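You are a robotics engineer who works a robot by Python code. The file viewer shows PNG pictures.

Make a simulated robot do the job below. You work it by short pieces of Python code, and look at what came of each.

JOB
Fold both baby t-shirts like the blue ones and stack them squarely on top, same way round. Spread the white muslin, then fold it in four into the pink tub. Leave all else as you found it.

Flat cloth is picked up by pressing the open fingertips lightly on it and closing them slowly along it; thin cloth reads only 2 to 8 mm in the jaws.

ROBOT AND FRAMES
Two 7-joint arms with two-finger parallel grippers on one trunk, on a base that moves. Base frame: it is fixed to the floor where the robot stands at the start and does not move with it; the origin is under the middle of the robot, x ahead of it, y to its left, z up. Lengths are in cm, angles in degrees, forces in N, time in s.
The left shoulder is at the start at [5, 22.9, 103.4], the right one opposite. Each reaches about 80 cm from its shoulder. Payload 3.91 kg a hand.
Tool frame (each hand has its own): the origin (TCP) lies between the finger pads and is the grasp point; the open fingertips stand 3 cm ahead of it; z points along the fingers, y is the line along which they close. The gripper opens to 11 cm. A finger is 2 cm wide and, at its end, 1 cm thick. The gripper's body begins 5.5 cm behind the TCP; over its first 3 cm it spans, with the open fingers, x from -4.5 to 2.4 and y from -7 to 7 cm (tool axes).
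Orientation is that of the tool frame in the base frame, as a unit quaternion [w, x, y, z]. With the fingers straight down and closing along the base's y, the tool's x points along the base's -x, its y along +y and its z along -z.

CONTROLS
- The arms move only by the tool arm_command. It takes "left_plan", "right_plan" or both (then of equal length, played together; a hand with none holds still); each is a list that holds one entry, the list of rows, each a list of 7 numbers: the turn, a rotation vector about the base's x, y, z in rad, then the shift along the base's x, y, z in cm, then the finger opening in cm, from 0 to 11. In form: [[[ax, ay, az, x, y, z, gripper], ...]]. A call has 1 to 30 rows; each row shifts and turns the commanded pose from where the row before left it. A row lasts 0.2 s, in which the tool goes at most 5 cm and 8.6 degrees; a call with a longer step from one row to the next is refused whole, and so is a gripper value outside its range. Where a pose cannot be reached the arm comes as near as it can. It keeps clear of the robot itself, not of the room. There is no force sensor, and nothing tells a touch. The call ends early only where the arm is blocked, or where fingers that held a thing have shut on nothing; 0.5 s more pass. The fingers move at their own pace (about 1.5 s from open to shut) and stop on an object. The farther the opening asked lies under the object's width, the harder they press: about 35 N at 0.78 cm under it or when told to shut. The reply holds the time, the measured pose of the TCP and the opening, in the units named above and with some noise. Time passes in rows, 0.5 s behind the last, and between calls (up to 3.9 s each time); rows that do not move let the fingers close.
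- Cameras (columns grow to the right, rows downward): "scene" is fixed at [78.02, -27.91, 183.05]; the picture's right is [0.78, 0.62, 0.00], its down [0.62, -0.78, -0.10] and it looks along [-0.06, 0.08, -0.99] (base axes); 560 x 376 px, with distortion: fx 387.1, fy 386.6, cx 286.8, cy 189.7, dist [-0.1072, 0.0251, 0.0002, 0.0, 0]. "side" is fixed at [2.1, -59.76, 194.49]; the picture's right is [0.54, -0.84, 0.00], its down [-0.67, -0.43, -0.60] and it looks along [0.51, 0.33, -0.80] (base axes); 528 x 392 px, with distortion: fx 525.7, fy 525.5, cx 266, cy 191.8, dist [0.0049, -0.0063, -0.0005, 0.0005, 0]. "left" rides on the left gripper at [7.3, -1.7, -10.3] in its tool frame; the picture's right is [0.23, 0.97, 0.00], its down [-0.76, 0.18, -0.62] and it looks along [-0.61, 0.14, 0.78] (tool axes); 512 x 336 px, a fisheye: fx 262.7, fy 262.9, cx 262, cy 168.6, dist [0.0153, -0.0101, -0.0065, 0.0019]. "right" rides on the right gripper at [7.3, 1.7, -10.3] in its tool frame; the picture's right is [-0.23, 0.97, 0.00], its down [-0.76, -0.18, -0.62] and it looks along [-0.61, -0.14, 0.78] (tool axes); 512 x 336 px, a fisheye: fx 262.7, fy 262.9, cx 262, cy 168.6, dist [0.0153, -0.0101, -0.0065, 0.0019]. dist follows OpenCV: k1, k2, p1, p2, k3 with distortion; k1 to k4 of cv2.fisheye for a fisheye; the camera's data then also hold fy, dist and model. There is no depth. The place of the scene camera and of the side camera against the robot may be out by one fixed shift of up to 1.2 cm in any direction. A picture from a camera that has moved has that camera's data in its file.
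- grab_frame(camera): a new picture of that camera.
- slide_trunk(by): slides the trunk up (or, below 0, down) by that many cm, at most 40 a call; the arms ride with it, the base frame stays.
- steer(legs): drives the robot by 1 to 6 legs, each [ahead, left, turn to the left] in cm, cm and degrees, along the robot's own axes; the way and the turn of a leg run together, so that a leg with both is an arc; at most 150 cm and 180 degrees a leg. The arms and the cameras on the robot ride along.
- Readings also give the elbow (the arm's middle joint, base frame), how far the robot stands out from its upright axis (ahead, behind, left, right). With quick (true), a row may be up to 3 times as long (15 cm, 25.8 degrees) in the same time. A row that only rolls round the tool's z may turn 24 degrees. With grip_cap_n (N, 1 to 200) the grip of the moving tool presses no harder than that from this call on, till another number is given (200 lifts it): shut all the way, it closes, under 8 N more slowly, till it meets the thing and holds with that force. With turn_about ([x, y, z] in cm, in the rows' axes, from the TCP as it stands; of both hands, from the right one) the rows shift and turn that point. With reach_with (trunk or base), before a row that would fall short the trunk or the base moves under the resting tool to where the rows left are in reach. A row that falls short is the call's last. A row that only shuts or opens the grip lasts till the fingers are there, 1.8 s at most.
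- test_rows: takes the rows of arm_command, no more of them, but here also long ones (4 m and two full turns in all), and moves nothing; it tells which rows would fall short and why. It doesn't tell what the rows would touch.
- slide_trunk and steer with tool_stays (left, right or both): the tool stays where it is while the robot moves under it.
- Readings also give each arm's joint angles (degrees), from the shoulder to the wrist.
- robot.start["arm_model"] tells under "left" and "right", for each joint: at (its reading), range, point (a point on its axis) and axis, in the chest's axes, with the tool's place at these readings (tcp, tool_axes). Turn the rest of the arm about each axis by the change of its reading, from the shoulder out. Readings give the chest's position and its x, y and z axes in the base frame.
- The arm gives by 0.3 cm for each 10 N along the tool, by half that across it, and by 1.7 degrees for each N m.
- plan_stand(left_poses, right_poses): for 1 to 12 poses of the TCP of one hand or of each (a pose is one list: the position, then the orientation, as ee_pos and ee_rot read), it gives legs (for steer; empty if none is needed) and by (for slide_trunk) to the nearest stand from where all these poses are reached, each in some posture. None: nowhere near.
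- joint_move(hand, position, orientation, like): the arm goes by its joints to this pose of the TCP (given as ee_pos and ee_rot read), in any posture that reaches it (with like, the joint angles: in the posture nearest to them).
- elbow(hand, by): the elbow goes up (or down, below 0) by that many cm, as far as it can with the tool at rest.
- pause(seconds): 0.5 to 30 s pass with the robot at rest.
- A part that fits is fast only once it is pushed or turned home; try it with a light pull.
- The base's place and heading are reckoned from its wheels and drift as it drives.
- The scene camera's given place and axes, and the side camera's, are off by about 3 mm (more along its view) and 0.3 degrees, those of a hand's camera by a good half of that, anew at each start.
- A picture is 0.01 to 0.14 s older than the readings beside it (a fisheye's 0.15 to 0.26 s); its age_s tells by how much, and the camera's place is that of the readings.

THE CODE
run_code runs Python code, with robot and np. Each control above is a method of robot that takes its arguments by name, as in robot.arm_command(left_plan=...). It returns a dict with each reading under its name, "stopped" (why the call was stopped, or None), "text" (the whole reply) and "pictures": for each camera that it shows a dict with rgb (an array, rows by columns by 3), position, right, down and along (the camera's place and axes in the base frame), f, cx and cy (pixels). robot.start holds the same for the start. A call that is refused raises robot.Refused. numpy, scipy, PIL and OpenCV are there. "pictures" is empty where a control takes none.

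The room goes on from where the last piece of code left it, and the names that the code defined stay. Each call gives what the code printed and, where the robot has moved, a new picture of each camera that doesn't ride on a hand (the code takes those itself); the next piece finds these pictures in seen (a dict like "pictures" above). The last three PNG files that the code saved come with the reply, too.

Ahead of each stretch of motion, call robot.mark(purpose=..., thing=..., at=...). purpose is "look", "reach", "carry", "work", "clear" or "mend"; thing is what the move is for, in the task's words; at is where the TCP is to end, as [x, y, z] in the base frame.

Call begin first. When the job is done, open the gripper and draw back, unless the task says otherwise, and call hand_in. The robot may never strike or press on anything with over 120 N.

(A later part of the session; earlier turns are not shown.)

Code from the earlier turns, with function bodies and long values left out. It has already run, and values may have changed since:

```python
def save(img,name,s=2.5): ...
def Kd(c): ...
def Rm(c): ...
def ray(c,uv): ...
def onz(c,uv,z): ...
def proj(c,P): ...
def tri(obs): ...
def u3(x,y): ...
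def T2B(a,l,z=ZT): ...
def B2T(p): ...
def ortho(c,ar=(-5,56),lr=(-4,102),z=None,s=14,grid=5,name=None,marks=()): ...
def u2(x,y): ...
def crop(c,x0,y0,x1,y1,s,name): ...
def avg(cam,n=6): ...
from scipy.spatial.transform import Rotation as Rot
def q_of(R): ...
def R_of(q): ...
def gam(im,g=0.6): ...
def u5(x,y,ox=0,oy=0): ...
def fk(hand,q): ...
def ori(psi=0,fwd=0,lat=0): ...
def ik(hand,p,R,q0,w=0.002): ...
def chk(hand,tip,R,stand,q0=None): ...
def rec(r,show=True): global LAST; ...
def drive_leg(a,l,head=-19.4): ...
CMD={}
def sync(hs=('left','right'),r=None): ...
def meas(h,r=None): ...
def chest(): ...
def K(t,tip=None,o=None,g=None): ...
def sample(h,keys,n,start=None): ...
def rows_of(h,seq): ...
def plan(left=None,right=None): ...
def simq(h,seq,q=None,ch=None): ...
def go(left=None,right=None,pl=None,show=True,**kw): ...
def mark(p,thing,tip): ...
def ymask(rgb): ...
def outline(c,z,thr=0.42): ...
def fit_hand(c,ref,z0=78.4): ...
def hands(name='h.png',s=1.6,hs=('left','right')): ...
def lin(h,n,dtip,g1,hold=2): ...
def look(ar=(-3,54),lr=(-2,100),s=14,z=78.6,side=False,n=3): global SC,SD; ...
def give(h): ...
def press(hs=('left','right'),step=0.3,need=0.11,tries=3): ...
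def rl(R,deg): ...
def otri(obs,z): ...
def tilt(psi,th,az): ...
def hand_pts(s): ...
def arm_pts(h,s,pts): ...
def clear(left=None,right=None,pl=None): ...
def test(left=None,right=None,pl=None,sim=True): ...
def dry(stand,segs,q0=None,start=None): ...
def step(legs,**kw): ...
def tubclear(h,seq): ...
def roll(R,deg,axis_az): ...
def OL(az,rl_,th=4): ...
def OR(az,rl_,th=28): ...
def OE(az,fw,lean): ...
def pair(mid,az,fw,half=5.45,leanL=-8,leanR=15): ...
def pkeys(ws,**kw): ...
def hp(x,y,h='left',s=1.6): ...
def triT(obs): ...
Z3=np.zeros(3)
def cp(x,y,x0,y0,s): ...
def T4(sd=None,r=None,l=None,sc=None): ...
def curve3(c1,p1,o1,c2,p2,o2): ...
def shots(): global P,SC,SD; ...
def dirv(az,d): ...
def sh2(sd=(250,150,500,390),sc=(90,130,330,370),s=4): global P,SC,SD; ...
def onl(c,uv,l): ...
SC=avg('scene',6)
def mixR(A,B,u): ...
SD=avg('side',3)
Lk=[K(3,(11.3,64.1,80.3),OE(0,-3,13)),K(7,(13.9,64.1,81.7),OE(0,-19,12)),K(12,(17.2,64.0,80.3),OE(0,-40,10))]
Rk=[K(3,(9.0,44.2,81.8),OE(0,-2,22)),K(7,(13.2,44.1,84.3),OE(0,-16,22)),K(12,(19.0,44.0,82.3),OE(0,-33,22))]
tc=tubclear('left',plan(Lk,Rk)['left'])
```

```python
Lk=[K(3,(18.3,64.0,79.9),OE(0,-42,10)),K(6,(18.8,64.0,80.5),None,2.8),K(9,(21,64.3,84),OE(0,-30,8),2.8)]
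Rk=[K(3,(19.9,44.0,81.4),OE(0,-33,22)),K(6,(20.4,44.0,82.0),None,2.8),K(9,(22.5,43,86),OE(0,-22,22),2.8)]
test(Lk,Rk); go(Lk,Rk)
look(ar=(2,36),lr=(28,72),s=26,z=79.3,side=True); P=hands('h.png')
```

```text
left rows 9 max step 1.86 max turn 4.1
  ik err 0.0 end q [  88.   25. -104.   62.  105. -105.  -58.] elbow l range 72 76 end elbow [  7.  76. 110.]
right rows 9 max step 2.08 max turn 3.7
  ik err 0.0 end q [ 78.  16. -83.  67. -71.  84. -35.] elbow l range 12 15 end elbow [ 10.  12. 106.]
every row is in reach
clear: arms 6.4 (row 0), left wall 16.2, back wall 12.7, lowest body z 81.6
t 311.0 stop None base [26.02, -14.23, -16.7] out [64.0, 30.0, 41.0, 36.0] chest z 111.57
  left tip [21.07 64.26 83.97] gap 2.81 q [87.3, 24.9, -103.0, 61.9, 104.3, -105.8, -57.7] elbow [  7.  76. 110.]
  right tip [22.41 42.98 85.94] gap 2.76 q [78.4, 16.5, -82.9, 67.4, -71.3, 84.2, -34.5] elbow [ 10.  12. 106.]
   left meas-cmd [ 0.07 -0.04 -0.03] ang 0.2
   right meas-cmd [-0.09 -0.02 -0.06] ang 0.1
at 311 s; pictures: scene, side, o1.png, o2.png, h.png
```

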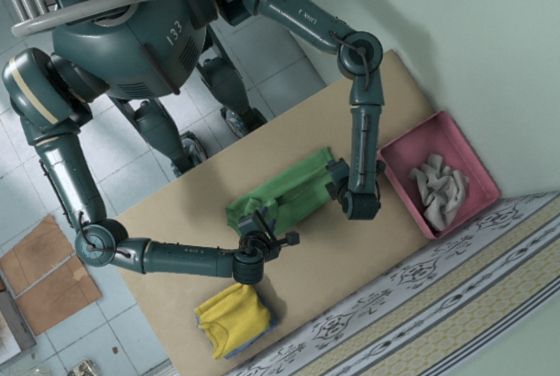

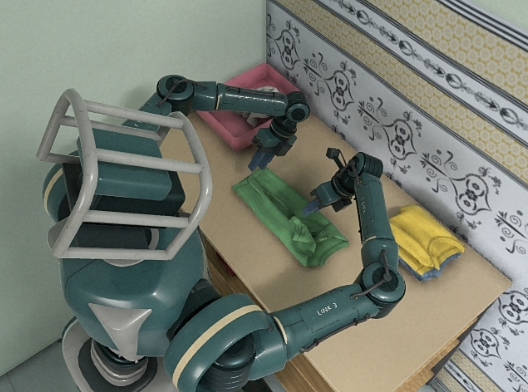

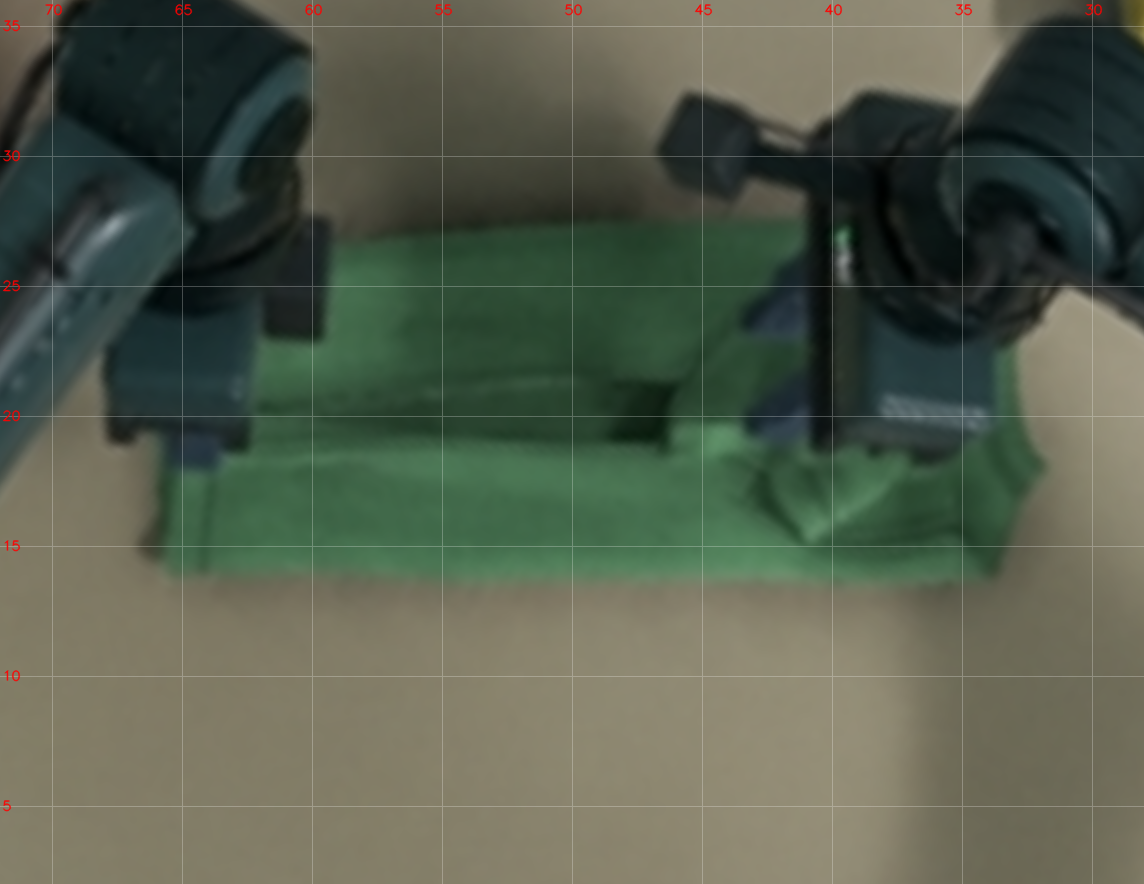

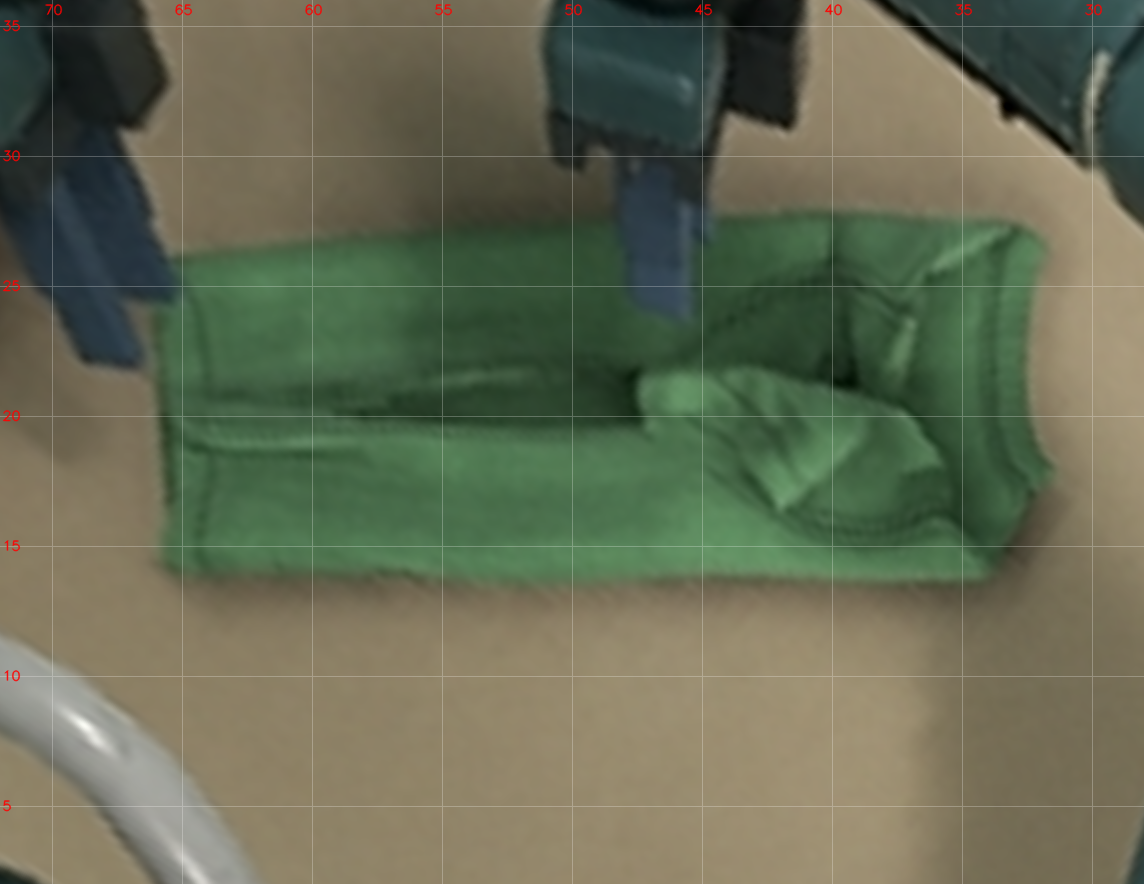

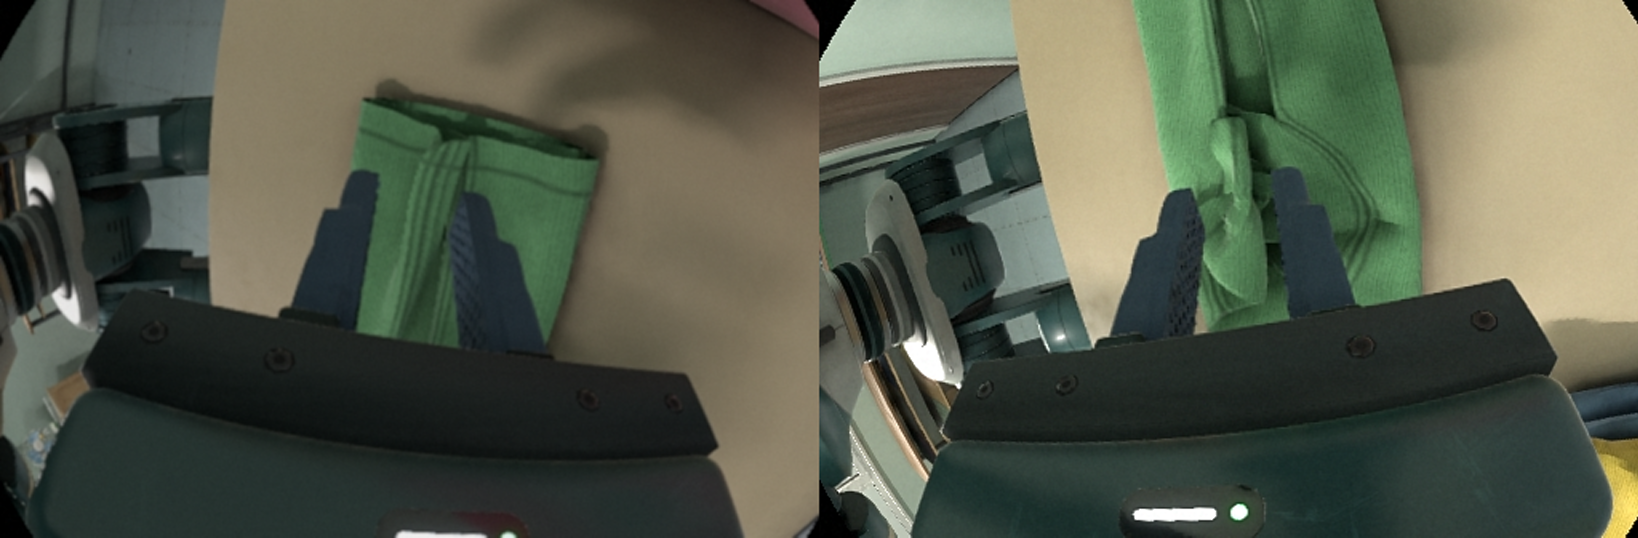

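```python
PL=avg('left',4); PR=avg('right',4)
save(gam(crop(PL,200,40,400,200,5,'c1.png')),'c1.png',1); save(gam(crop(PR,190,40,400,220,5,'c2.png')),'c2.png',1)
print(otri([(SC,(15.2,40.8),Z3),(SD,(16.4,41.9),Z3)],79.3))
print(otri([(SC,(19.5,46.2),Z3),(SD,(21.5,47.4),Z3)],79.3))
print(otri([(SC,(19.0,52),Z3),(SD,(19.5,52.5),Z3)],79.3))
ortho(PL,(10,30),(54,70),z=78.8,s=44,grid=1,name='o1.png')
```

```text
[15.46 40.89 81.5 ]
[19.89 46.   82.41]
[19.07 51.95 80.27]
at 311 s; pictures: c1.png, c2.png, o1.png
```

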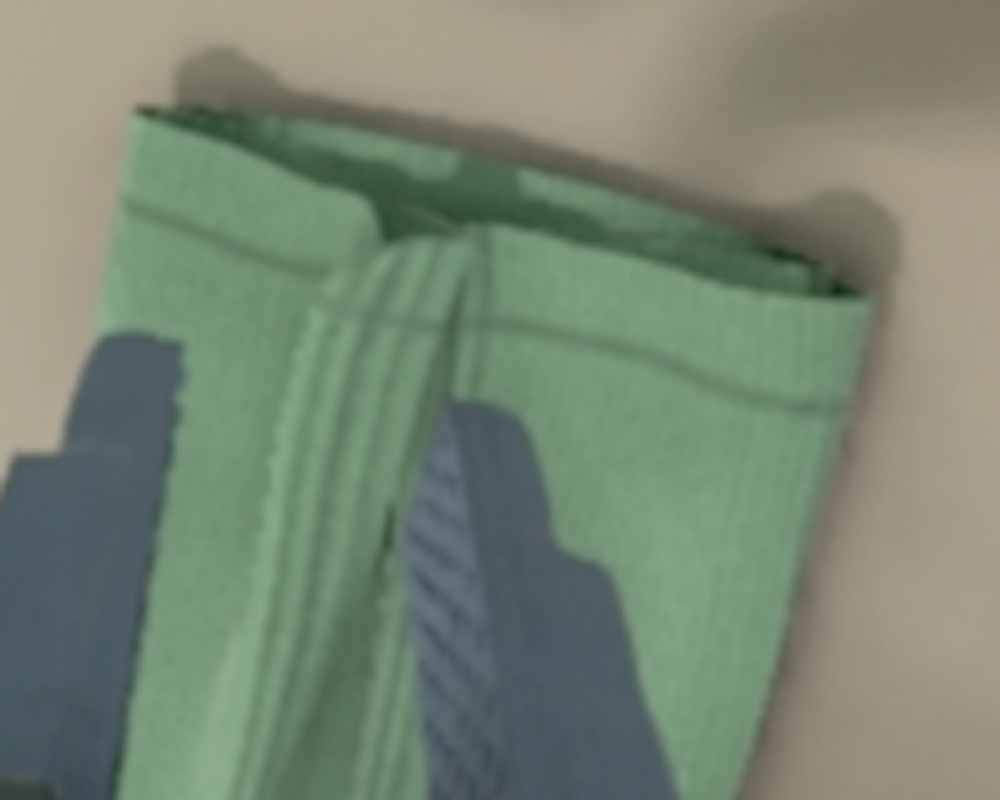

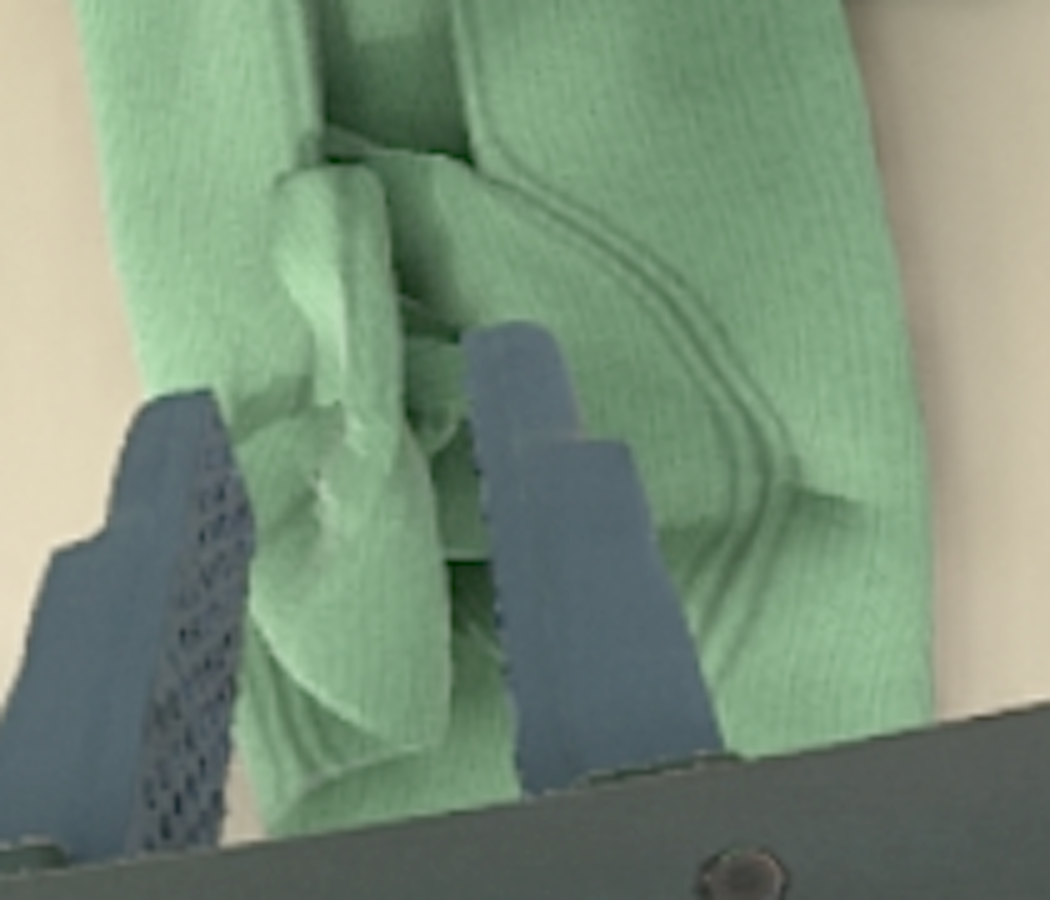

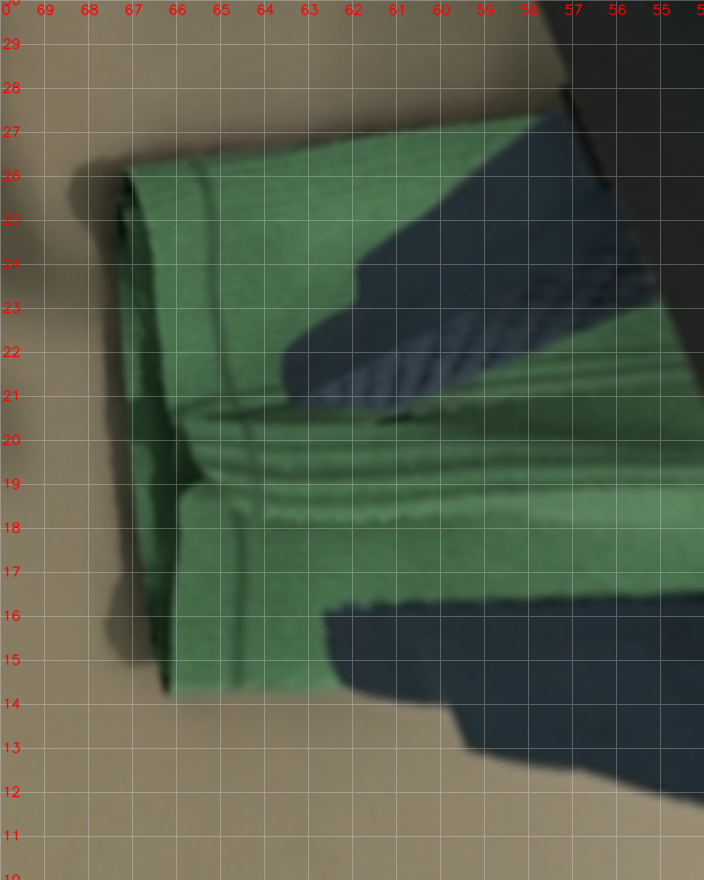

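```python
c0,Rc=chest(); yaw=np.degrees(np.arctan2(Rc[1,0],Rc[0,0]))
def OS(psi,lean,fw=0):
    "closing along l (psi near 0 or -180); lean: fingers point to +l; fw about the closing axis"
    az=psi if abs(psi)<90 else psi+180
    return Rot.from_euler('z',az,degrees=True).as_matrix()@Rot.from_euler('x',lean,degrees=True).as_matrix()@Rot.from_euler('y',-fw,degrees=True).as_matrix()@ori(psi-az)
for p0 in (0,-180):
  for pr in (0,-180):
    print('left psi',p0,'right psi',pr)
    A=([K(12,(20.3,65.4,82),OS(p0+3,-8))],[K(12,(12,4,95),OS(pr,10,10))])
    B=([K(3,(20.3,63.6,78.2),OS(p0+3,-8)),K(8,(20.4,60,87),OS(p0+3,3)),K(13,(20.7,49.5,91),OS(p0+1,22)),K(20,(21,37.6,82),OS(p0-1,43))],None)
    C=([K(10,(20,58,95),OS(p0,0))],[K(10,(21.3,34.5,79),OS(pr,10))])
    p1=-180-pr
    D=(None,[K(10,(21,40,100),OS(pr,-10)),K(21,(30,35,103),(-90,20,0)),K(32,(41,30,102),OS(p1,10,25)),K(42,(41,15,87),OS(p1,43,25))])
    dry((c0[0]-.3,c0[1]-6,111.5,yaw),[A,B,C,D])
```

```text
left psi 0 right psi 0
seg: arms 10.8(row 0) lwall 8.8 bwall 14.7 | left err 0.00 q [89, 58, -103, 95, 95, -72, 36] | right err 0.00 q [86, 86, -76, 127, -84, 84, -135]
seg: arms 11.2(row 19) lwall 9.2 bwall 25.1 | left err 0.00 q [87, -18, -118, 52, 87, -107, 65] | right err 0.00 q [86, 86, -76, 127, -84, 84, -135]
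seg: arms 9.7(row 1) lwall 12.5 bwall 24.7 | left err 0.00 q [104, 47, -98, 100, 99, -90, 50] | right err 0.00 q [74, 21, -88, 88, -101, 76, -111]
seg: arms 2.3(row 9) lwall 12.5 bwall 7.0 | left err 0.00 q [104, 47, -98, 100, 99, -90, 50] | right err 0.00 q [61, 42, -55, 66, -83, 56, 20]
left psi 0 right psi -180
seg: arms 12.1(row 0) lwall 8.8 bwall 14.7 | left err 0.00 q [89, 58, -103, 95, 95, -72, 36] | right err 0.00 q [90, 86, -79, 127, -84, 84, 45]
seg: arms 11.9(row 19) lwall 9.2 bwall 25.1 | left err 0.00 q [87, -18, -118, 52, 87, -107, 65] | right err 0.00 q [90, 86, -79, 127, -84, 84, 45]
seg: arms 10.3(row 2) lwall 12.5 bwall 20.3 | left err 0.00 q [104, 47, -98, 100, 99, -90, 50] | right err 0.00 q [76, 21, -91, 88, -99, 74, 69]
seg: arms 2.3(row 9) lwall 12.5 bwall 10.0 | left err 0.00 q [104, 47, -98, 100, 99, -90, 50] | right err 0.00 q [69, 44, -71, 66, -72, 49, -162]
left psi -180 right psi 0
seg: arms 9.3(row 0) lwall 8.7 bwall 15.5 | left err 0.00 q [85, 58, -97, 95, 93, -74, -144] | right err 0.00 q [86, 86, -76, 127, -84, 84, -135]
seg: arms 11.2(row 19) lwall 9.1 bwall 20.7 | left err 0.00 q [85, -18, -114, 52, 83, -109, -115] | right err 0.00 q [86, 86, -76, 127, -84, 84, -135]
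seg: arms 9.7(row 1) lwall 12.4 bwall 20.8 | left err 0.00 q [99, 47, -92, 100, 97, -93, -130] | right err 0.00 q [74, 21, -88, 88, -101, 76, -111]
seg: arms 2.3(row 9) lwall 12.4 bwall 7.0 | left err 0.00 q [99, 47, -92, 100, 97, -93, -130] | right err 0.00 q [61, 42, -55, 66, -83, 56, 20]
left psi -180 right psi -180
seg: arms 10.7(row 0) lwall 8.7 bwall 15.5 | left err 0.00 q [85, 58, -97, 95, 93, -74, -144] | right err 0.00 q [90, 86, -79, 127, -84, 84, 45]
seg: arms 11.9(row 19) lwall 9.1 bwall 20.7 | left err 0.00 q [85, -18, -114, 52, 83, -109, -115] | right err 0.00 q [90, 86, -79, 127, -84, 84, 45]
seg: arms 10.3(row 2) lwall 12.4 bwall 20.3 | left err 0.00 q [99, 47, -92, 100, 97, -93, -130] | right err 0.00 q [76, 21, -91, 88, -99, 74, 69]
seg: arms 2.2(row 10) lwall 12.4 bwall 10.0 | left err 0.00 q [99, 47, -92, 100, 97, -93, -130] | right err 0.00 q [69, 44, -71, 66, -72, 49, -162]
at 311 s; pictures: none, as the robot has not moved
```

```python
mark('reach','green t-shirt',(20.3,65.4,78.2))
step([[-0.25,-6,0]],tool_stays='left')
Lk=[K(13,(20.3,65.7,82.3),OS(3,-8),3.7)]
Rk=[K(5,(19,28,91),mixR(CMD['right']['R'],OS(0,10,10),.38)),K(13,(14,6,93),OS(0,10,10),4.5)]
test(Lk,Rk); print(tubclear('left',plan(Lk,Rk)['left']))
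```

```text
t 312.9 stop None base [23.97, -20.1, -16.6] out [64.0, 30.0, 44.0, 36.0] chest z 111.84
  left tip [21.05 64.33 84.  ] gap 2.81 q [87.9, 30.9, -104.8, 61.3, 102.4, -105.7, -64.6] elbow [  5.  73. 110.]
  right tip [22.44 37.05 85.97] gap 2.76 q [78.2, 16.4, -83.0, 67.1, -71.4, 84.1, -34.8] elbow [ 10.   6. 106.]
stand [-25.8  34.1] heading -16.6
left rows 13 max step 0.32 max turn 7.5
  ik err 0.0 end q [  90.   59. -104.   95.   95.  -71.   35.] elbow l range 74 84 end elbow [ -5.  84. 111.]
right rows 13 max step 3.39 max turn 7.9
  ik err 0.0 end q [  84.   81.  -78.  126.  -88.   81. -132.] elbow l range -18 5 end elbow [-11. -18. 112.]
every row is in reach
clear: arms 16.1 (row 0), left wall 8.6, back wall 14.4, lowest body z 88.0
4.7
at 313 s; pictures: scene, side
```

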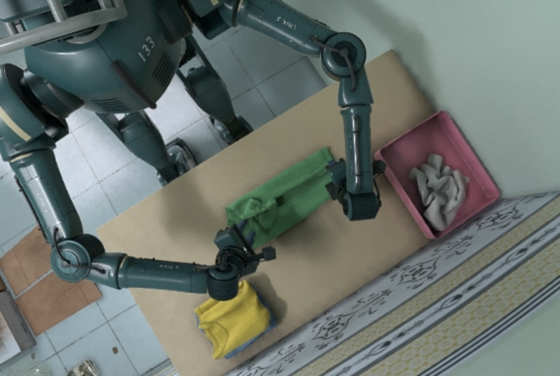

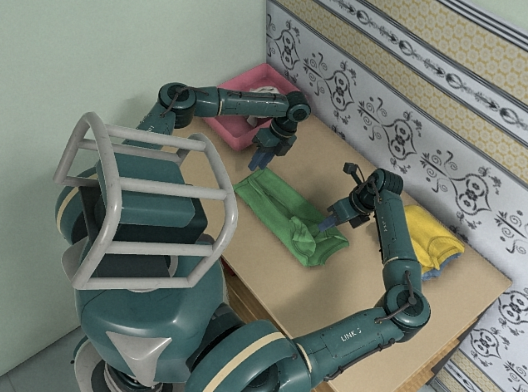

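```python
Rk=[K(5,(19,29,91),mixR(CMD['right']['R'],OS(0,10,10),.38)),K(13,(14,11,92),OS(0,10,10),4.5)]
go(Lk,Rk)
PL=avg('left',3); ortho(PL,(10,30),(56,74),z=78.6,s=44,grid=1,name='h.png')
look(ar=(2,36),lr=(28,72),s=26,z=79.3,side=True)
```

```text
t 316.2 stop None base [23.96, -20.11, -16.6] out [52.0, 30.0, 55.0, 58.0] chest z 111.92
  left tip [20.3  65.63 82.29] gap 3.71 q [88.7, 58.8, -102.5, 95.5, 94.9, -71.5, 35.4] elbow [ -5.  84. 111.]
  right tip [13.99 10.96 92.  ] gap 4.56 q [81.5, 73.4, -77.6, 128.7, -92.4, 81.0, -121.4] elbow [ -7. -17. 111.]
   left meas-cmd [-0.   -0.07 -0.01] ang 0.4
   right meas-cmd [-0.01 -0.04  0.  ] ang 0.4
at 316 s; pictures: scene, side, h.png, o1.png, o2.png
```

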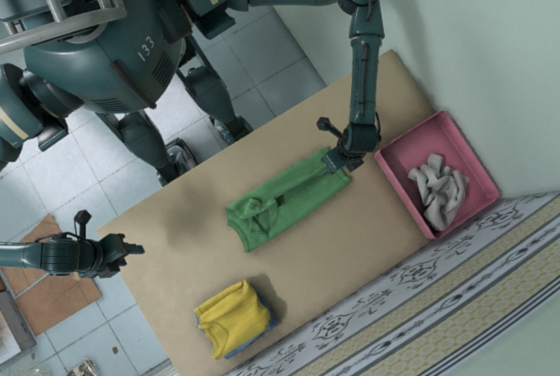

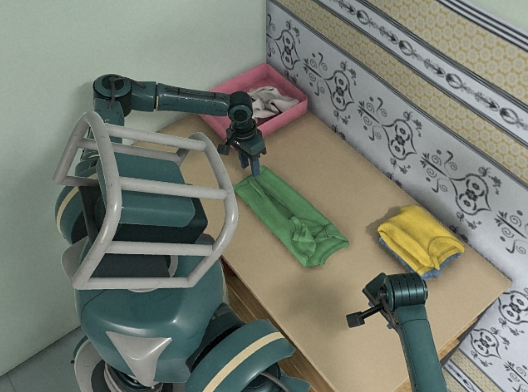

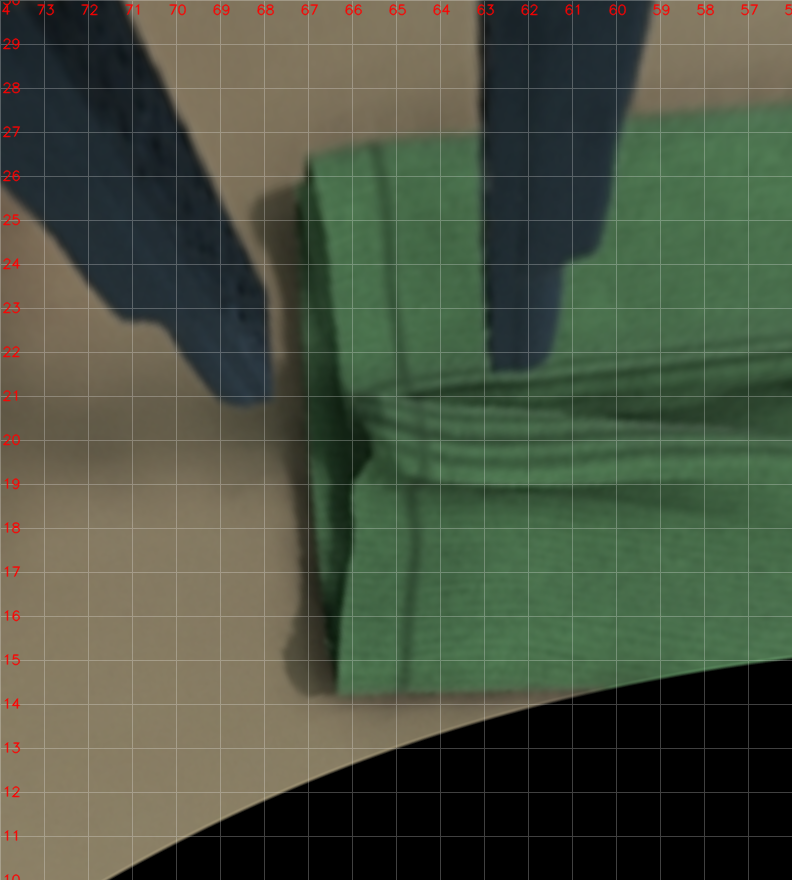

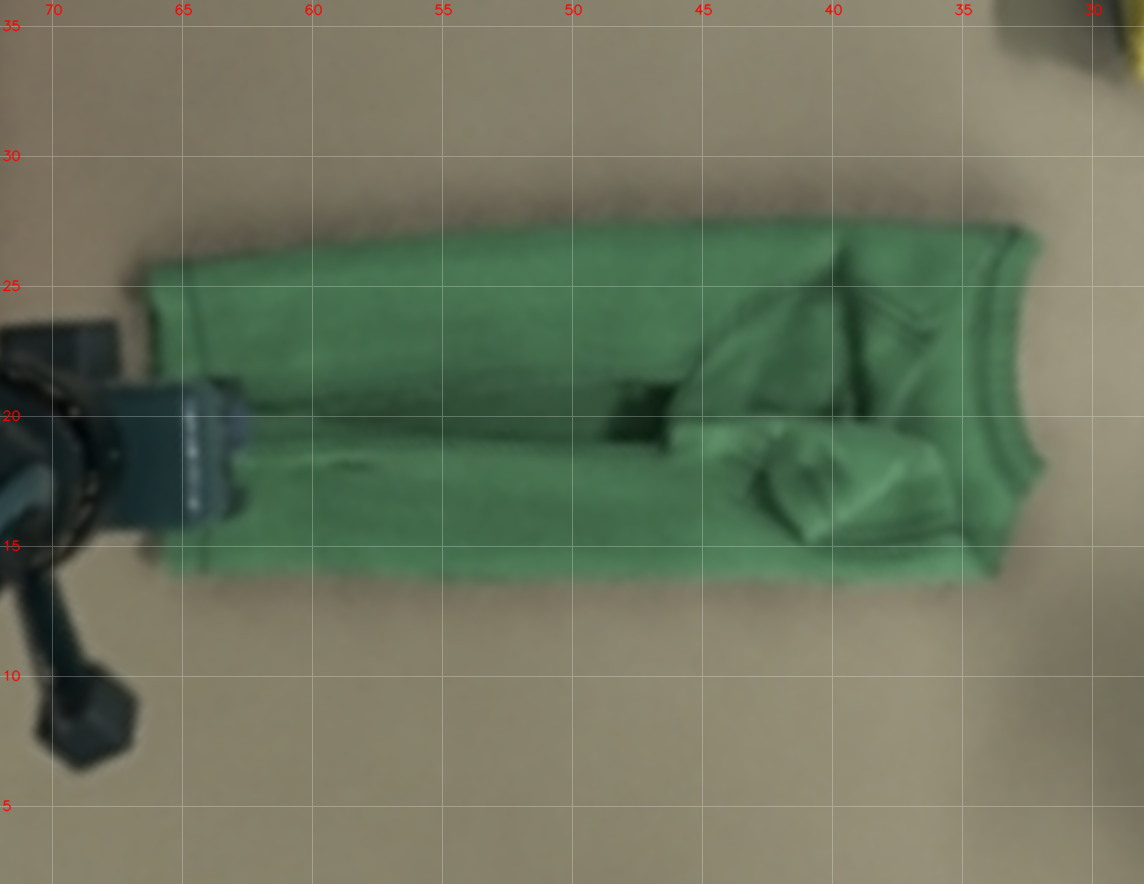

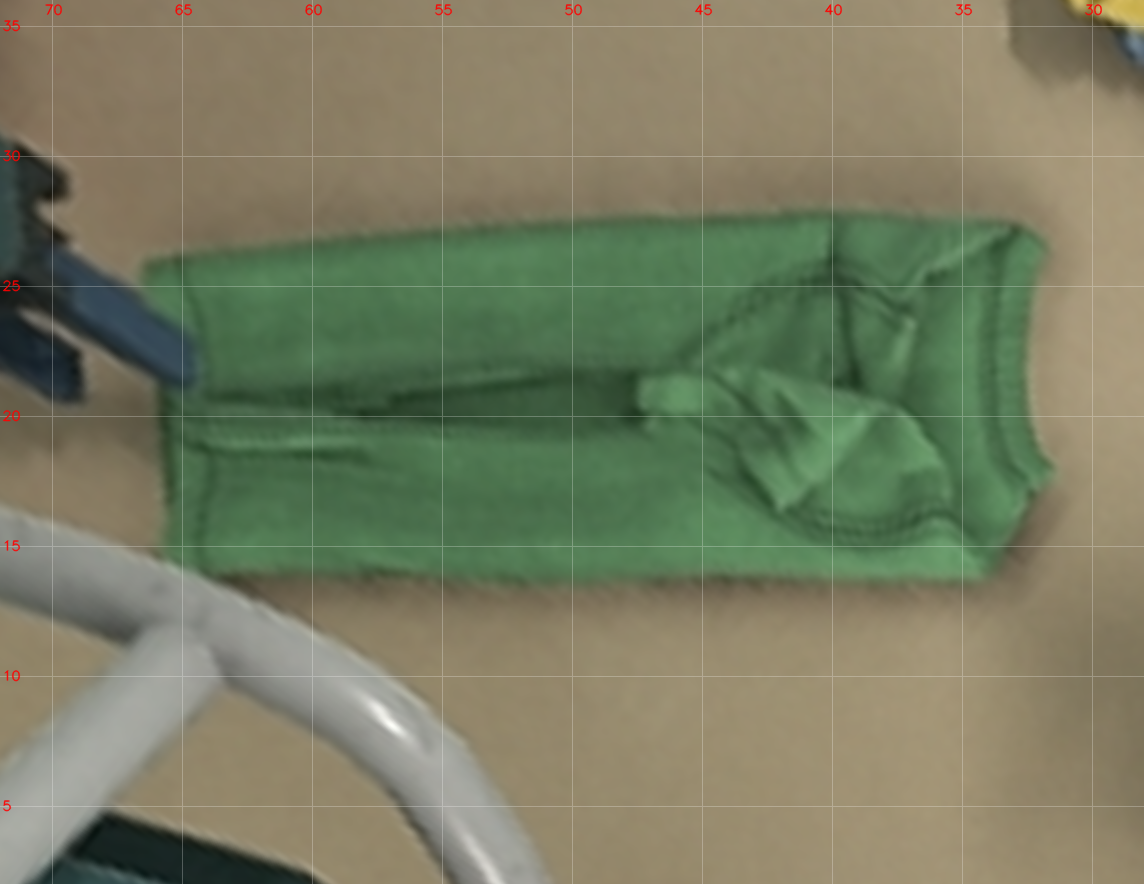

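```python
go([K(5,(20.6,65.65,77.85),OS(3,-8),3.7)]); press(hs=('left',),step=0.2)
P=hands('h0.png',hs=('left',))
go(pl={'left':lin('left',7,dirv(-87,1.6)+[0,0,0.1],0)})
P=hands('h.png',hs=('left',),s=2.2)
```

```text
t 317.5 stop None base [23.96, -20.11, -16.6] out [52.0, 30.0, 54.0, 58.0] chest z 111.75
  left tip [20.59 65.57 78.01] gap 3.7 q [85.6, 56.4, -105.8, 92.2, 93.8, -65.8, 34.3] elbow [ -4.  83. 110.]
  right tip [14.   10.96 92.03] gap 4.56 q [81.8, 73.3, -77.5, 128.7, -92.2, 81.3, -121.3] elbow [ -7. -17. 111.]
   left meas-cmd [-0.01 -0.08  0.16] ang 0.3
{'left': (0.16, array([20.59, 65.57, 78.01]))}
t 319.6 stop None base [23.96, -20.11, -16.6] out [52.0, 30.0, 54.0, 58.0] chest z 111.74
  left tip [20.71 64.   78.03] gap 0.6 q [85.5, 54.8, -105.5, 93.1, 92.8, -65.8, 37.0] elbow [ -3.  82. 110.]
  right tip [13.99 10.96 92.  ] gap 4.56 q [81.8, 73.3, -77.5, 128.7, -92.2, 81.3, -121.3] elbow [ -7. -17. 111.]
   left meas-cmd [ 0.03 -0.06  0.08] ang 0.3
at 320 s; pictures: scene, side, h0.png, h.png
```

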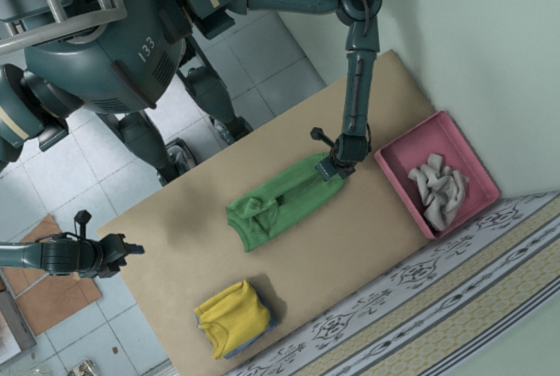

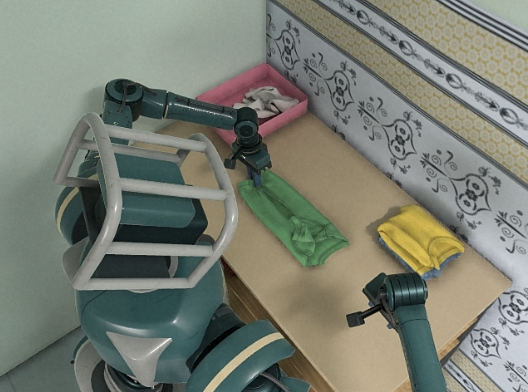

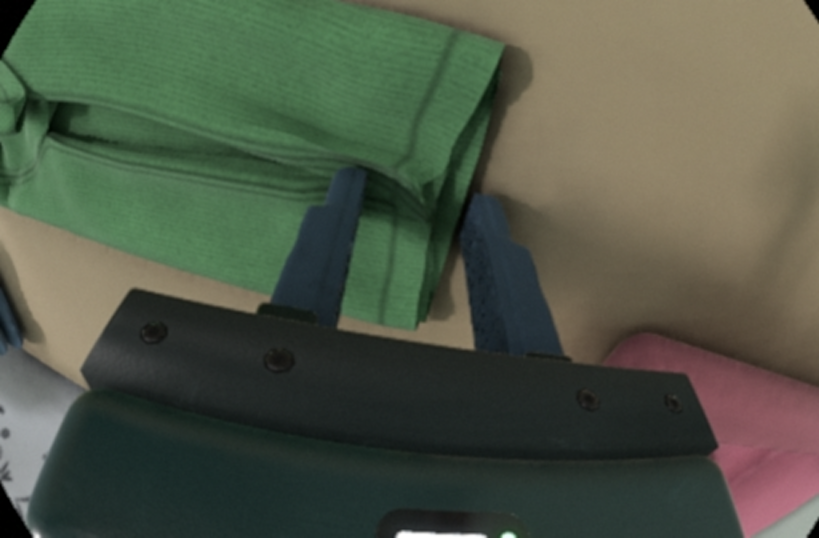

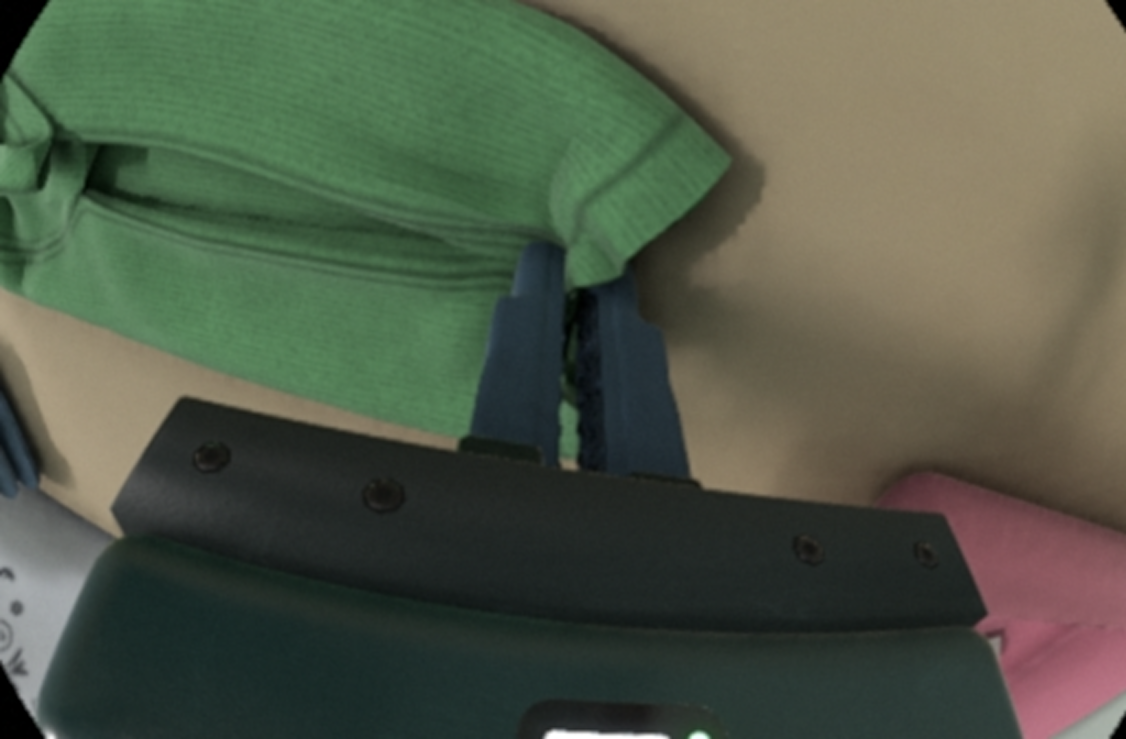

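```python
Lk=[K(2,(20.7,63.7,80.8),OS(3,-6)),K(6,(20.7,60.3,87),OS(3,4)),K(9,(20.8,55.3,90.3),OS(2,13)),K(12,(20.9,49.5,91),OS(1,23)),K(15,(21.0,44,89),OS(0,33)),K(18,(21.05,40.3,85.5),OS(-1,41))]
test(Lk)
mark('work','green t-shirt',(21,37.6,82))
go(Lk)
look(ar=(2,36),lr=(22,66),s=26,z=81,side=True); P=hands('h.png')
```

```text
left rows 18 max step 2.25 max turn 3.3
  ik err 0.0 end q [  93.  -10. -115.   65.   89. -107.   68.] elbow l range 51 82 end elbow [  9.  51. 113.]
every row is in reach
clear: arms 5.2 (row 17), left wall 9.7, back wall 24.9, lowest body z 87.0
t 323.7 stop None base [23.96, -20.11, -16.6] out [51.0, 30.0, 30.0, 58.0] chest z 111.86
  left tip [21.04 40.28 85.48] gap 0.39 q [94.7, -11.1, -117.6, 64.6, 92.5, -104.8, 68.6] elbow [  9.  51. 113.]
  right tip [14.01 10.98 92.  ] gap 4.56 q [81.6, 73.3, -77.6, 128.7, -92.4, 81.1, -121.3] elbow [ -7. -17. 111.]
   left meas-cmd [-0.01 -0.02 -0.02] ang 0.2
at 324 s; pictures: scene, side, o1.png, o2.png, h.png
```

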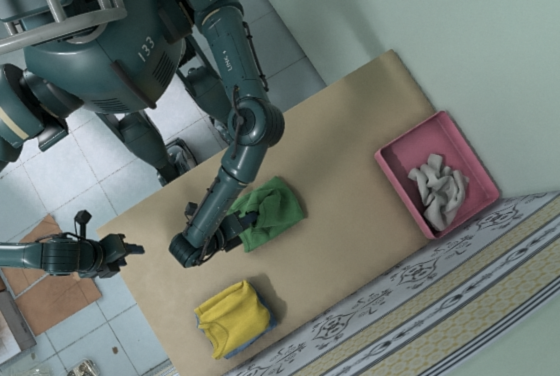

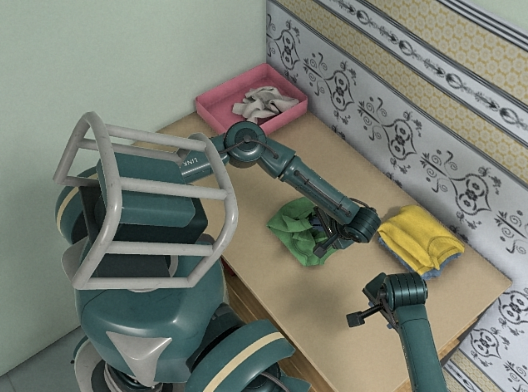

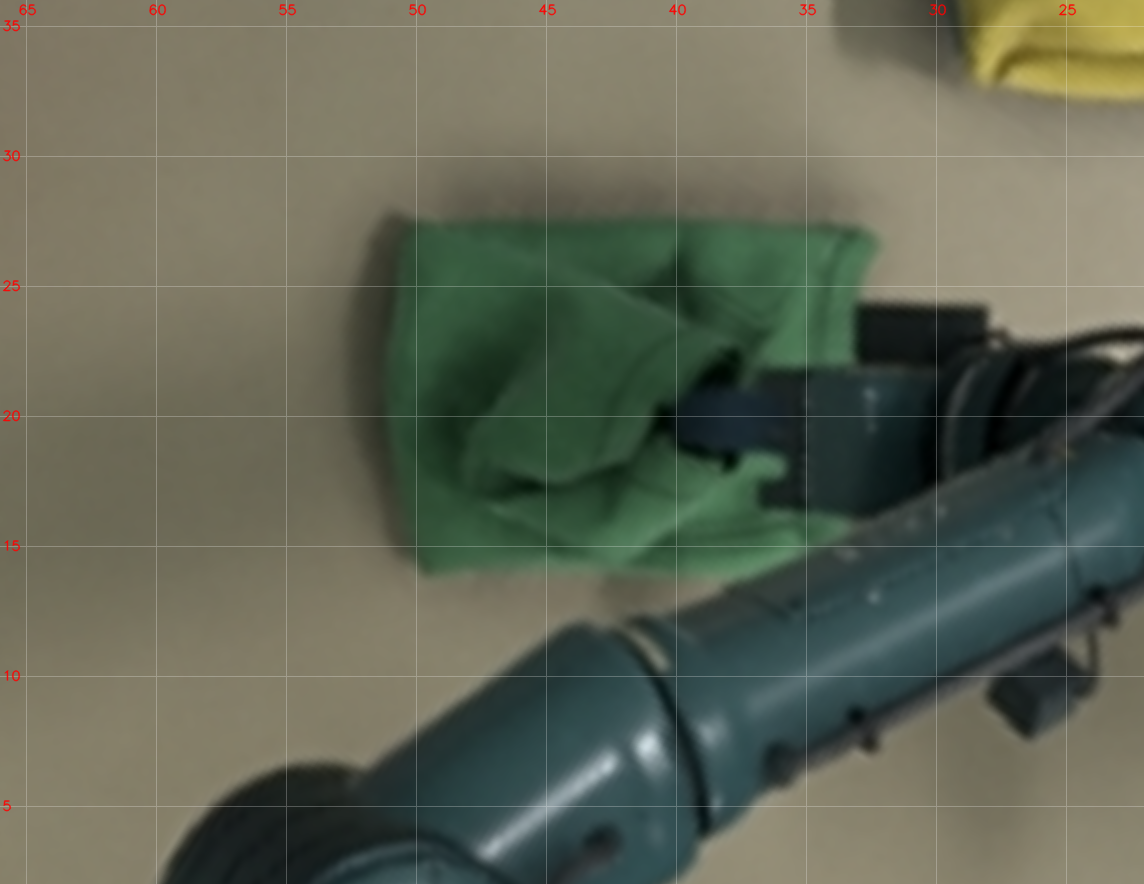

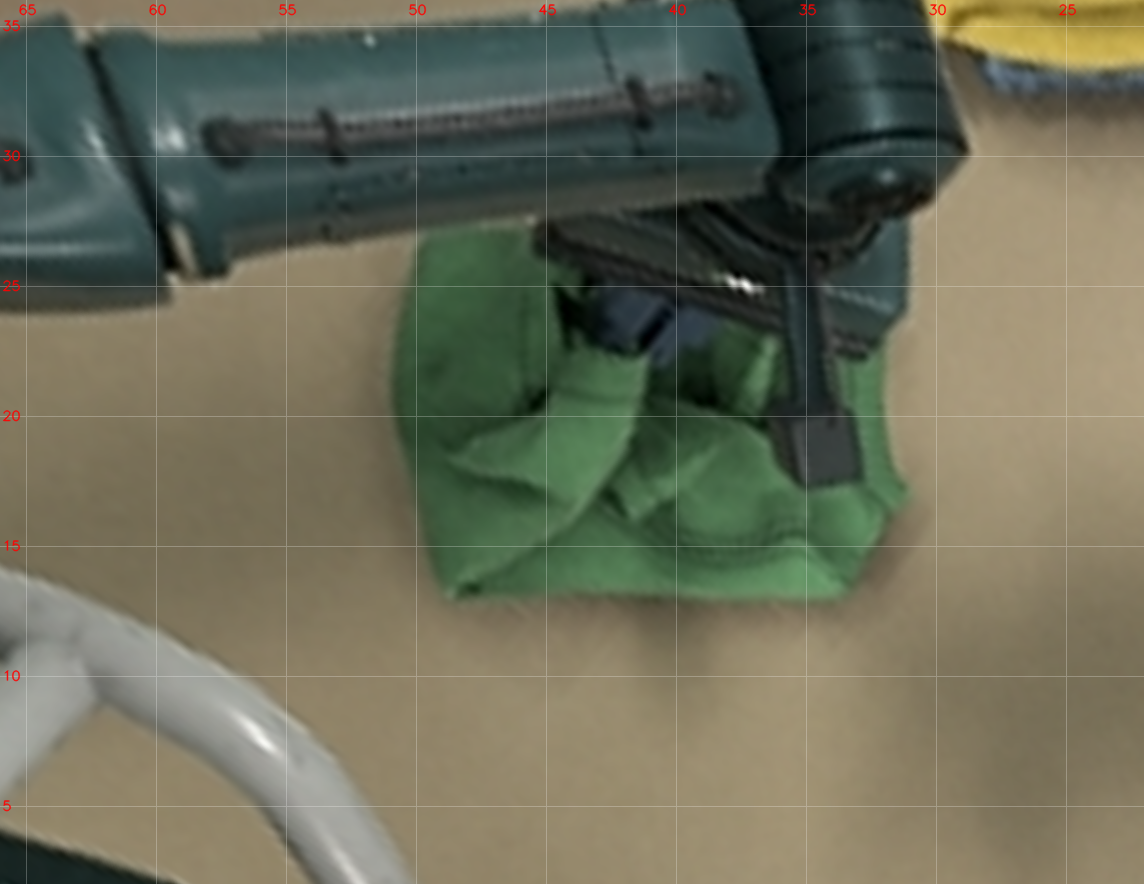

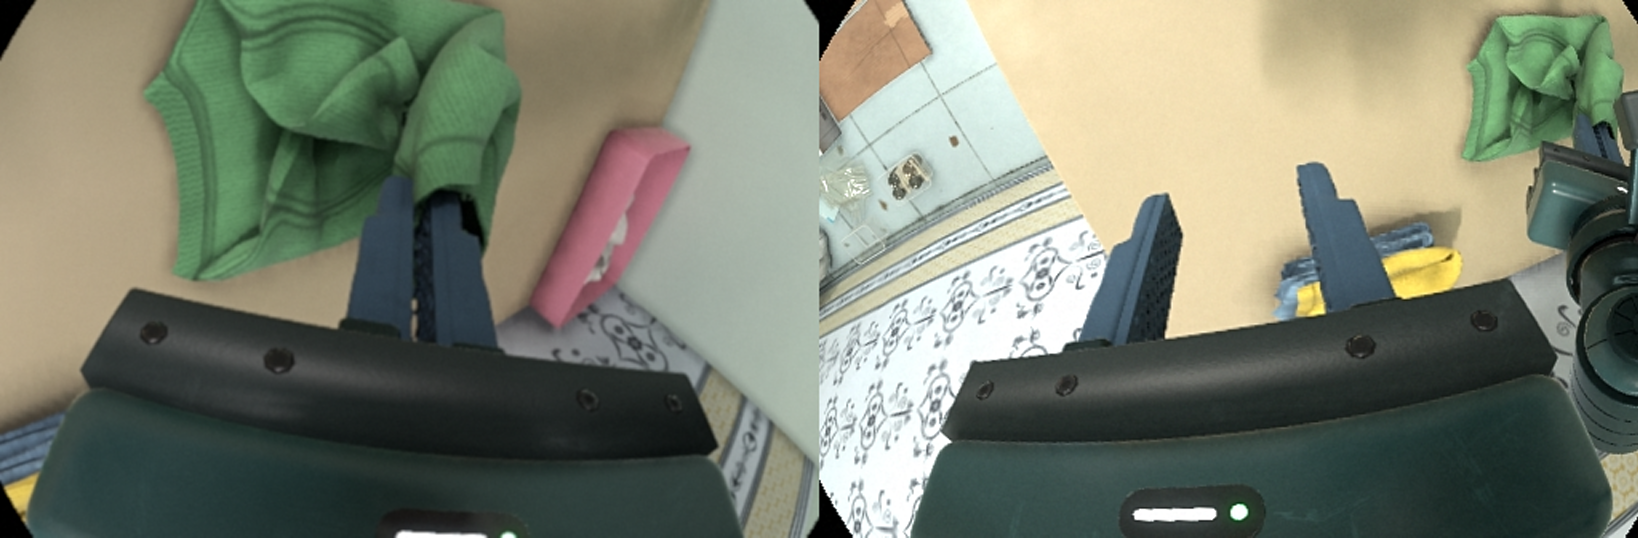

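```python
c0,Rc=chest(); yaw=np.degrees(np.arctan2(Rc[1,0],Rc[0,0])); print(c0,yaw)
def st(h,tip,R,g=0): return dict(tip=np.array(tip,float),R=R,g=g)
for bl in (41,43.5):
    print('base',bl)
    start={'left':st((20.8,56,90),OS(2,13)),'right':st((14,20.5,92),OS(0,10,10))}
    A=([K(6,(20.6,63,83),OS(3,-5))],None)
    B=([K(24,(25.2,65.8,82),OS(-177,-7,2))],[K(24,(15.6,65,82),OS(3,-3,34))])
    C=([K(3,(25.2,64.5,78),OS(-177,-7,2)),K(14,(25.5,50,90.5),OS(-179,20,2))],[K(3,(15.6,63.9,78.5),OS(3,-3,34)),K(14,(15.9,50,90.7),OS(1,20,34))])
    cur,q=dry((c0[0],bl,111.7,yaw),[A,B,C],start=start)
    for b2 in (28,):
        D=([K(3,cur['left']['tip'],cur['left']['R']),K(12,(25.8,36.8,82),OS(-181,43,2))],[K(3,cur['right']['tip'],cur['right']['R']),K(12,(16.2,36.8,82.3),OS(-1,43,34))])
        dry((c0[0],b2,111.7,yaw),[D],q0=q,start=cur)
```

```text
[-25.60217292  34.16579637 111.86      ] 2.661241441572356
base 41
Traceback (most recent call last):
  File "code154", line 5, in <module>
    start={'left':st((20.8,56,90),OS(2,13)),'right':st((14,20.5,92),OS(0,10,10))}
                  ~~^^^^^^^^^^^^^^^^^^^^^^^
TypeError: st() missing 1 required positional argument: 'R'
at 324 s; pictures: none, as the robot has not moved
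```

```python
def st(tip,R,g=0): return dict(tip=np.array(tip,float),R=R,g=g)
for bl in (41,43.5):
    print('base',bl)
    start={'left':st((20.8,56,90),OS(2,13)),'right':st((14,20.5,92),OS(0,10,10))}
    A=([K(6,(20.6,63,83),OS(3,-5))],None)
    B=([K(24,(25.2,65.8,82),OS(-177,-7,2))],[K(24,(15.6,65,82),OS(3,-3,34))])
    B[0].insert(0,K(12,(23,65,86),(-87,0,-5)))
    C=([K(3,(25.2,64.5,78),OS(-177,-7,2)),K(14,(25.5,50,90.5),OS(-179,20,2))],[K(3,(15.6,63.9,78.5),OS(3,-3,34)),K(14,(15.9,50,90.7),OS(1,20,34))])
    cur,q=dry((c0[0],bl,111.7,yaw),[A,B,C],start=start)
    for b2 in (28,):
        D=([K(3,cur['left']['tip'],cur['left']['R']),K(12,(25.8,36.8,82),OS(-181,43,2))],[K(3,cur['right']['tip'],cur['right']['R']),K(12,(16.2,36.8,82.3),OS(-1,43,34))])
        dry((c0[0],b2,111.7,yaw),[D],q0=q,start=cur)
```

```text
base 41
seg: arms 22.4(row 0) lwall 6.1 bwall 25.1 | left err 0.00 q [93, 46, -106, 99, 93, -72, 52] | right err 0.00 q [82, 68, -78, 129, -94, 82, -116]
seg: arms 4.2(row 19) lwall 5.9 bwall 17.1 | left err 0.00 q [88, 45, -101, 88, 93, -71, -138] | right err 1.68 q [65, -22, -90, 73, -149, 93, -89]
seg: arms 5.8(row 13) lwall 6.7 bwall 16.5 | left err 0.00 q [99, 7, -104, 73, 91, -97, -118] | right err 1.50 q [61, 11, -73, 119, -149, 98, -83]
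seg: arms 4.2(row 11) lwall 27.1 bwall 16.4 | left err 0.00 q [87, -11, -117, 52, 81, -103, -121] | right err 1.00 q [63, 26, -95, 119, -163, 60, -55]
base 43.5
seg: arms 22.4(row 0) lwall 4.9 bwall 25.1 | left err 0.00 q [92, 42, -106, 99, 93, -72, 56] | right err 0.00 q [82, 73, -77, 129, -92, 82, -121]
seg: arms 4.2(row 19) lwall 4.6 bwall 17.1 | left err 0.00 q [88, 42, -101, 88, 92, -71, -134] | right err 0.00 q [72, -22, -96, 74, -139, 93, -84]
seg: arms 5.8(row 13) lwall 5.4 bwall 16.5 | left err 0.00 q [98, 3, -104, 69, 91, -98, -117] | right err 0.00 q [75, 18, -85, 123, -139, 88, -71]
seg: arms 4.2(row 11) lwall 27.1 bwall 16.4 | left err 0.00 q [87, -11, -117, 52, 81, -103, -121] | right err 1.00 q [63, 26, -95, 119, -163, 60, -55]
at 324 s; pictures: none, as the robot has not moved
```

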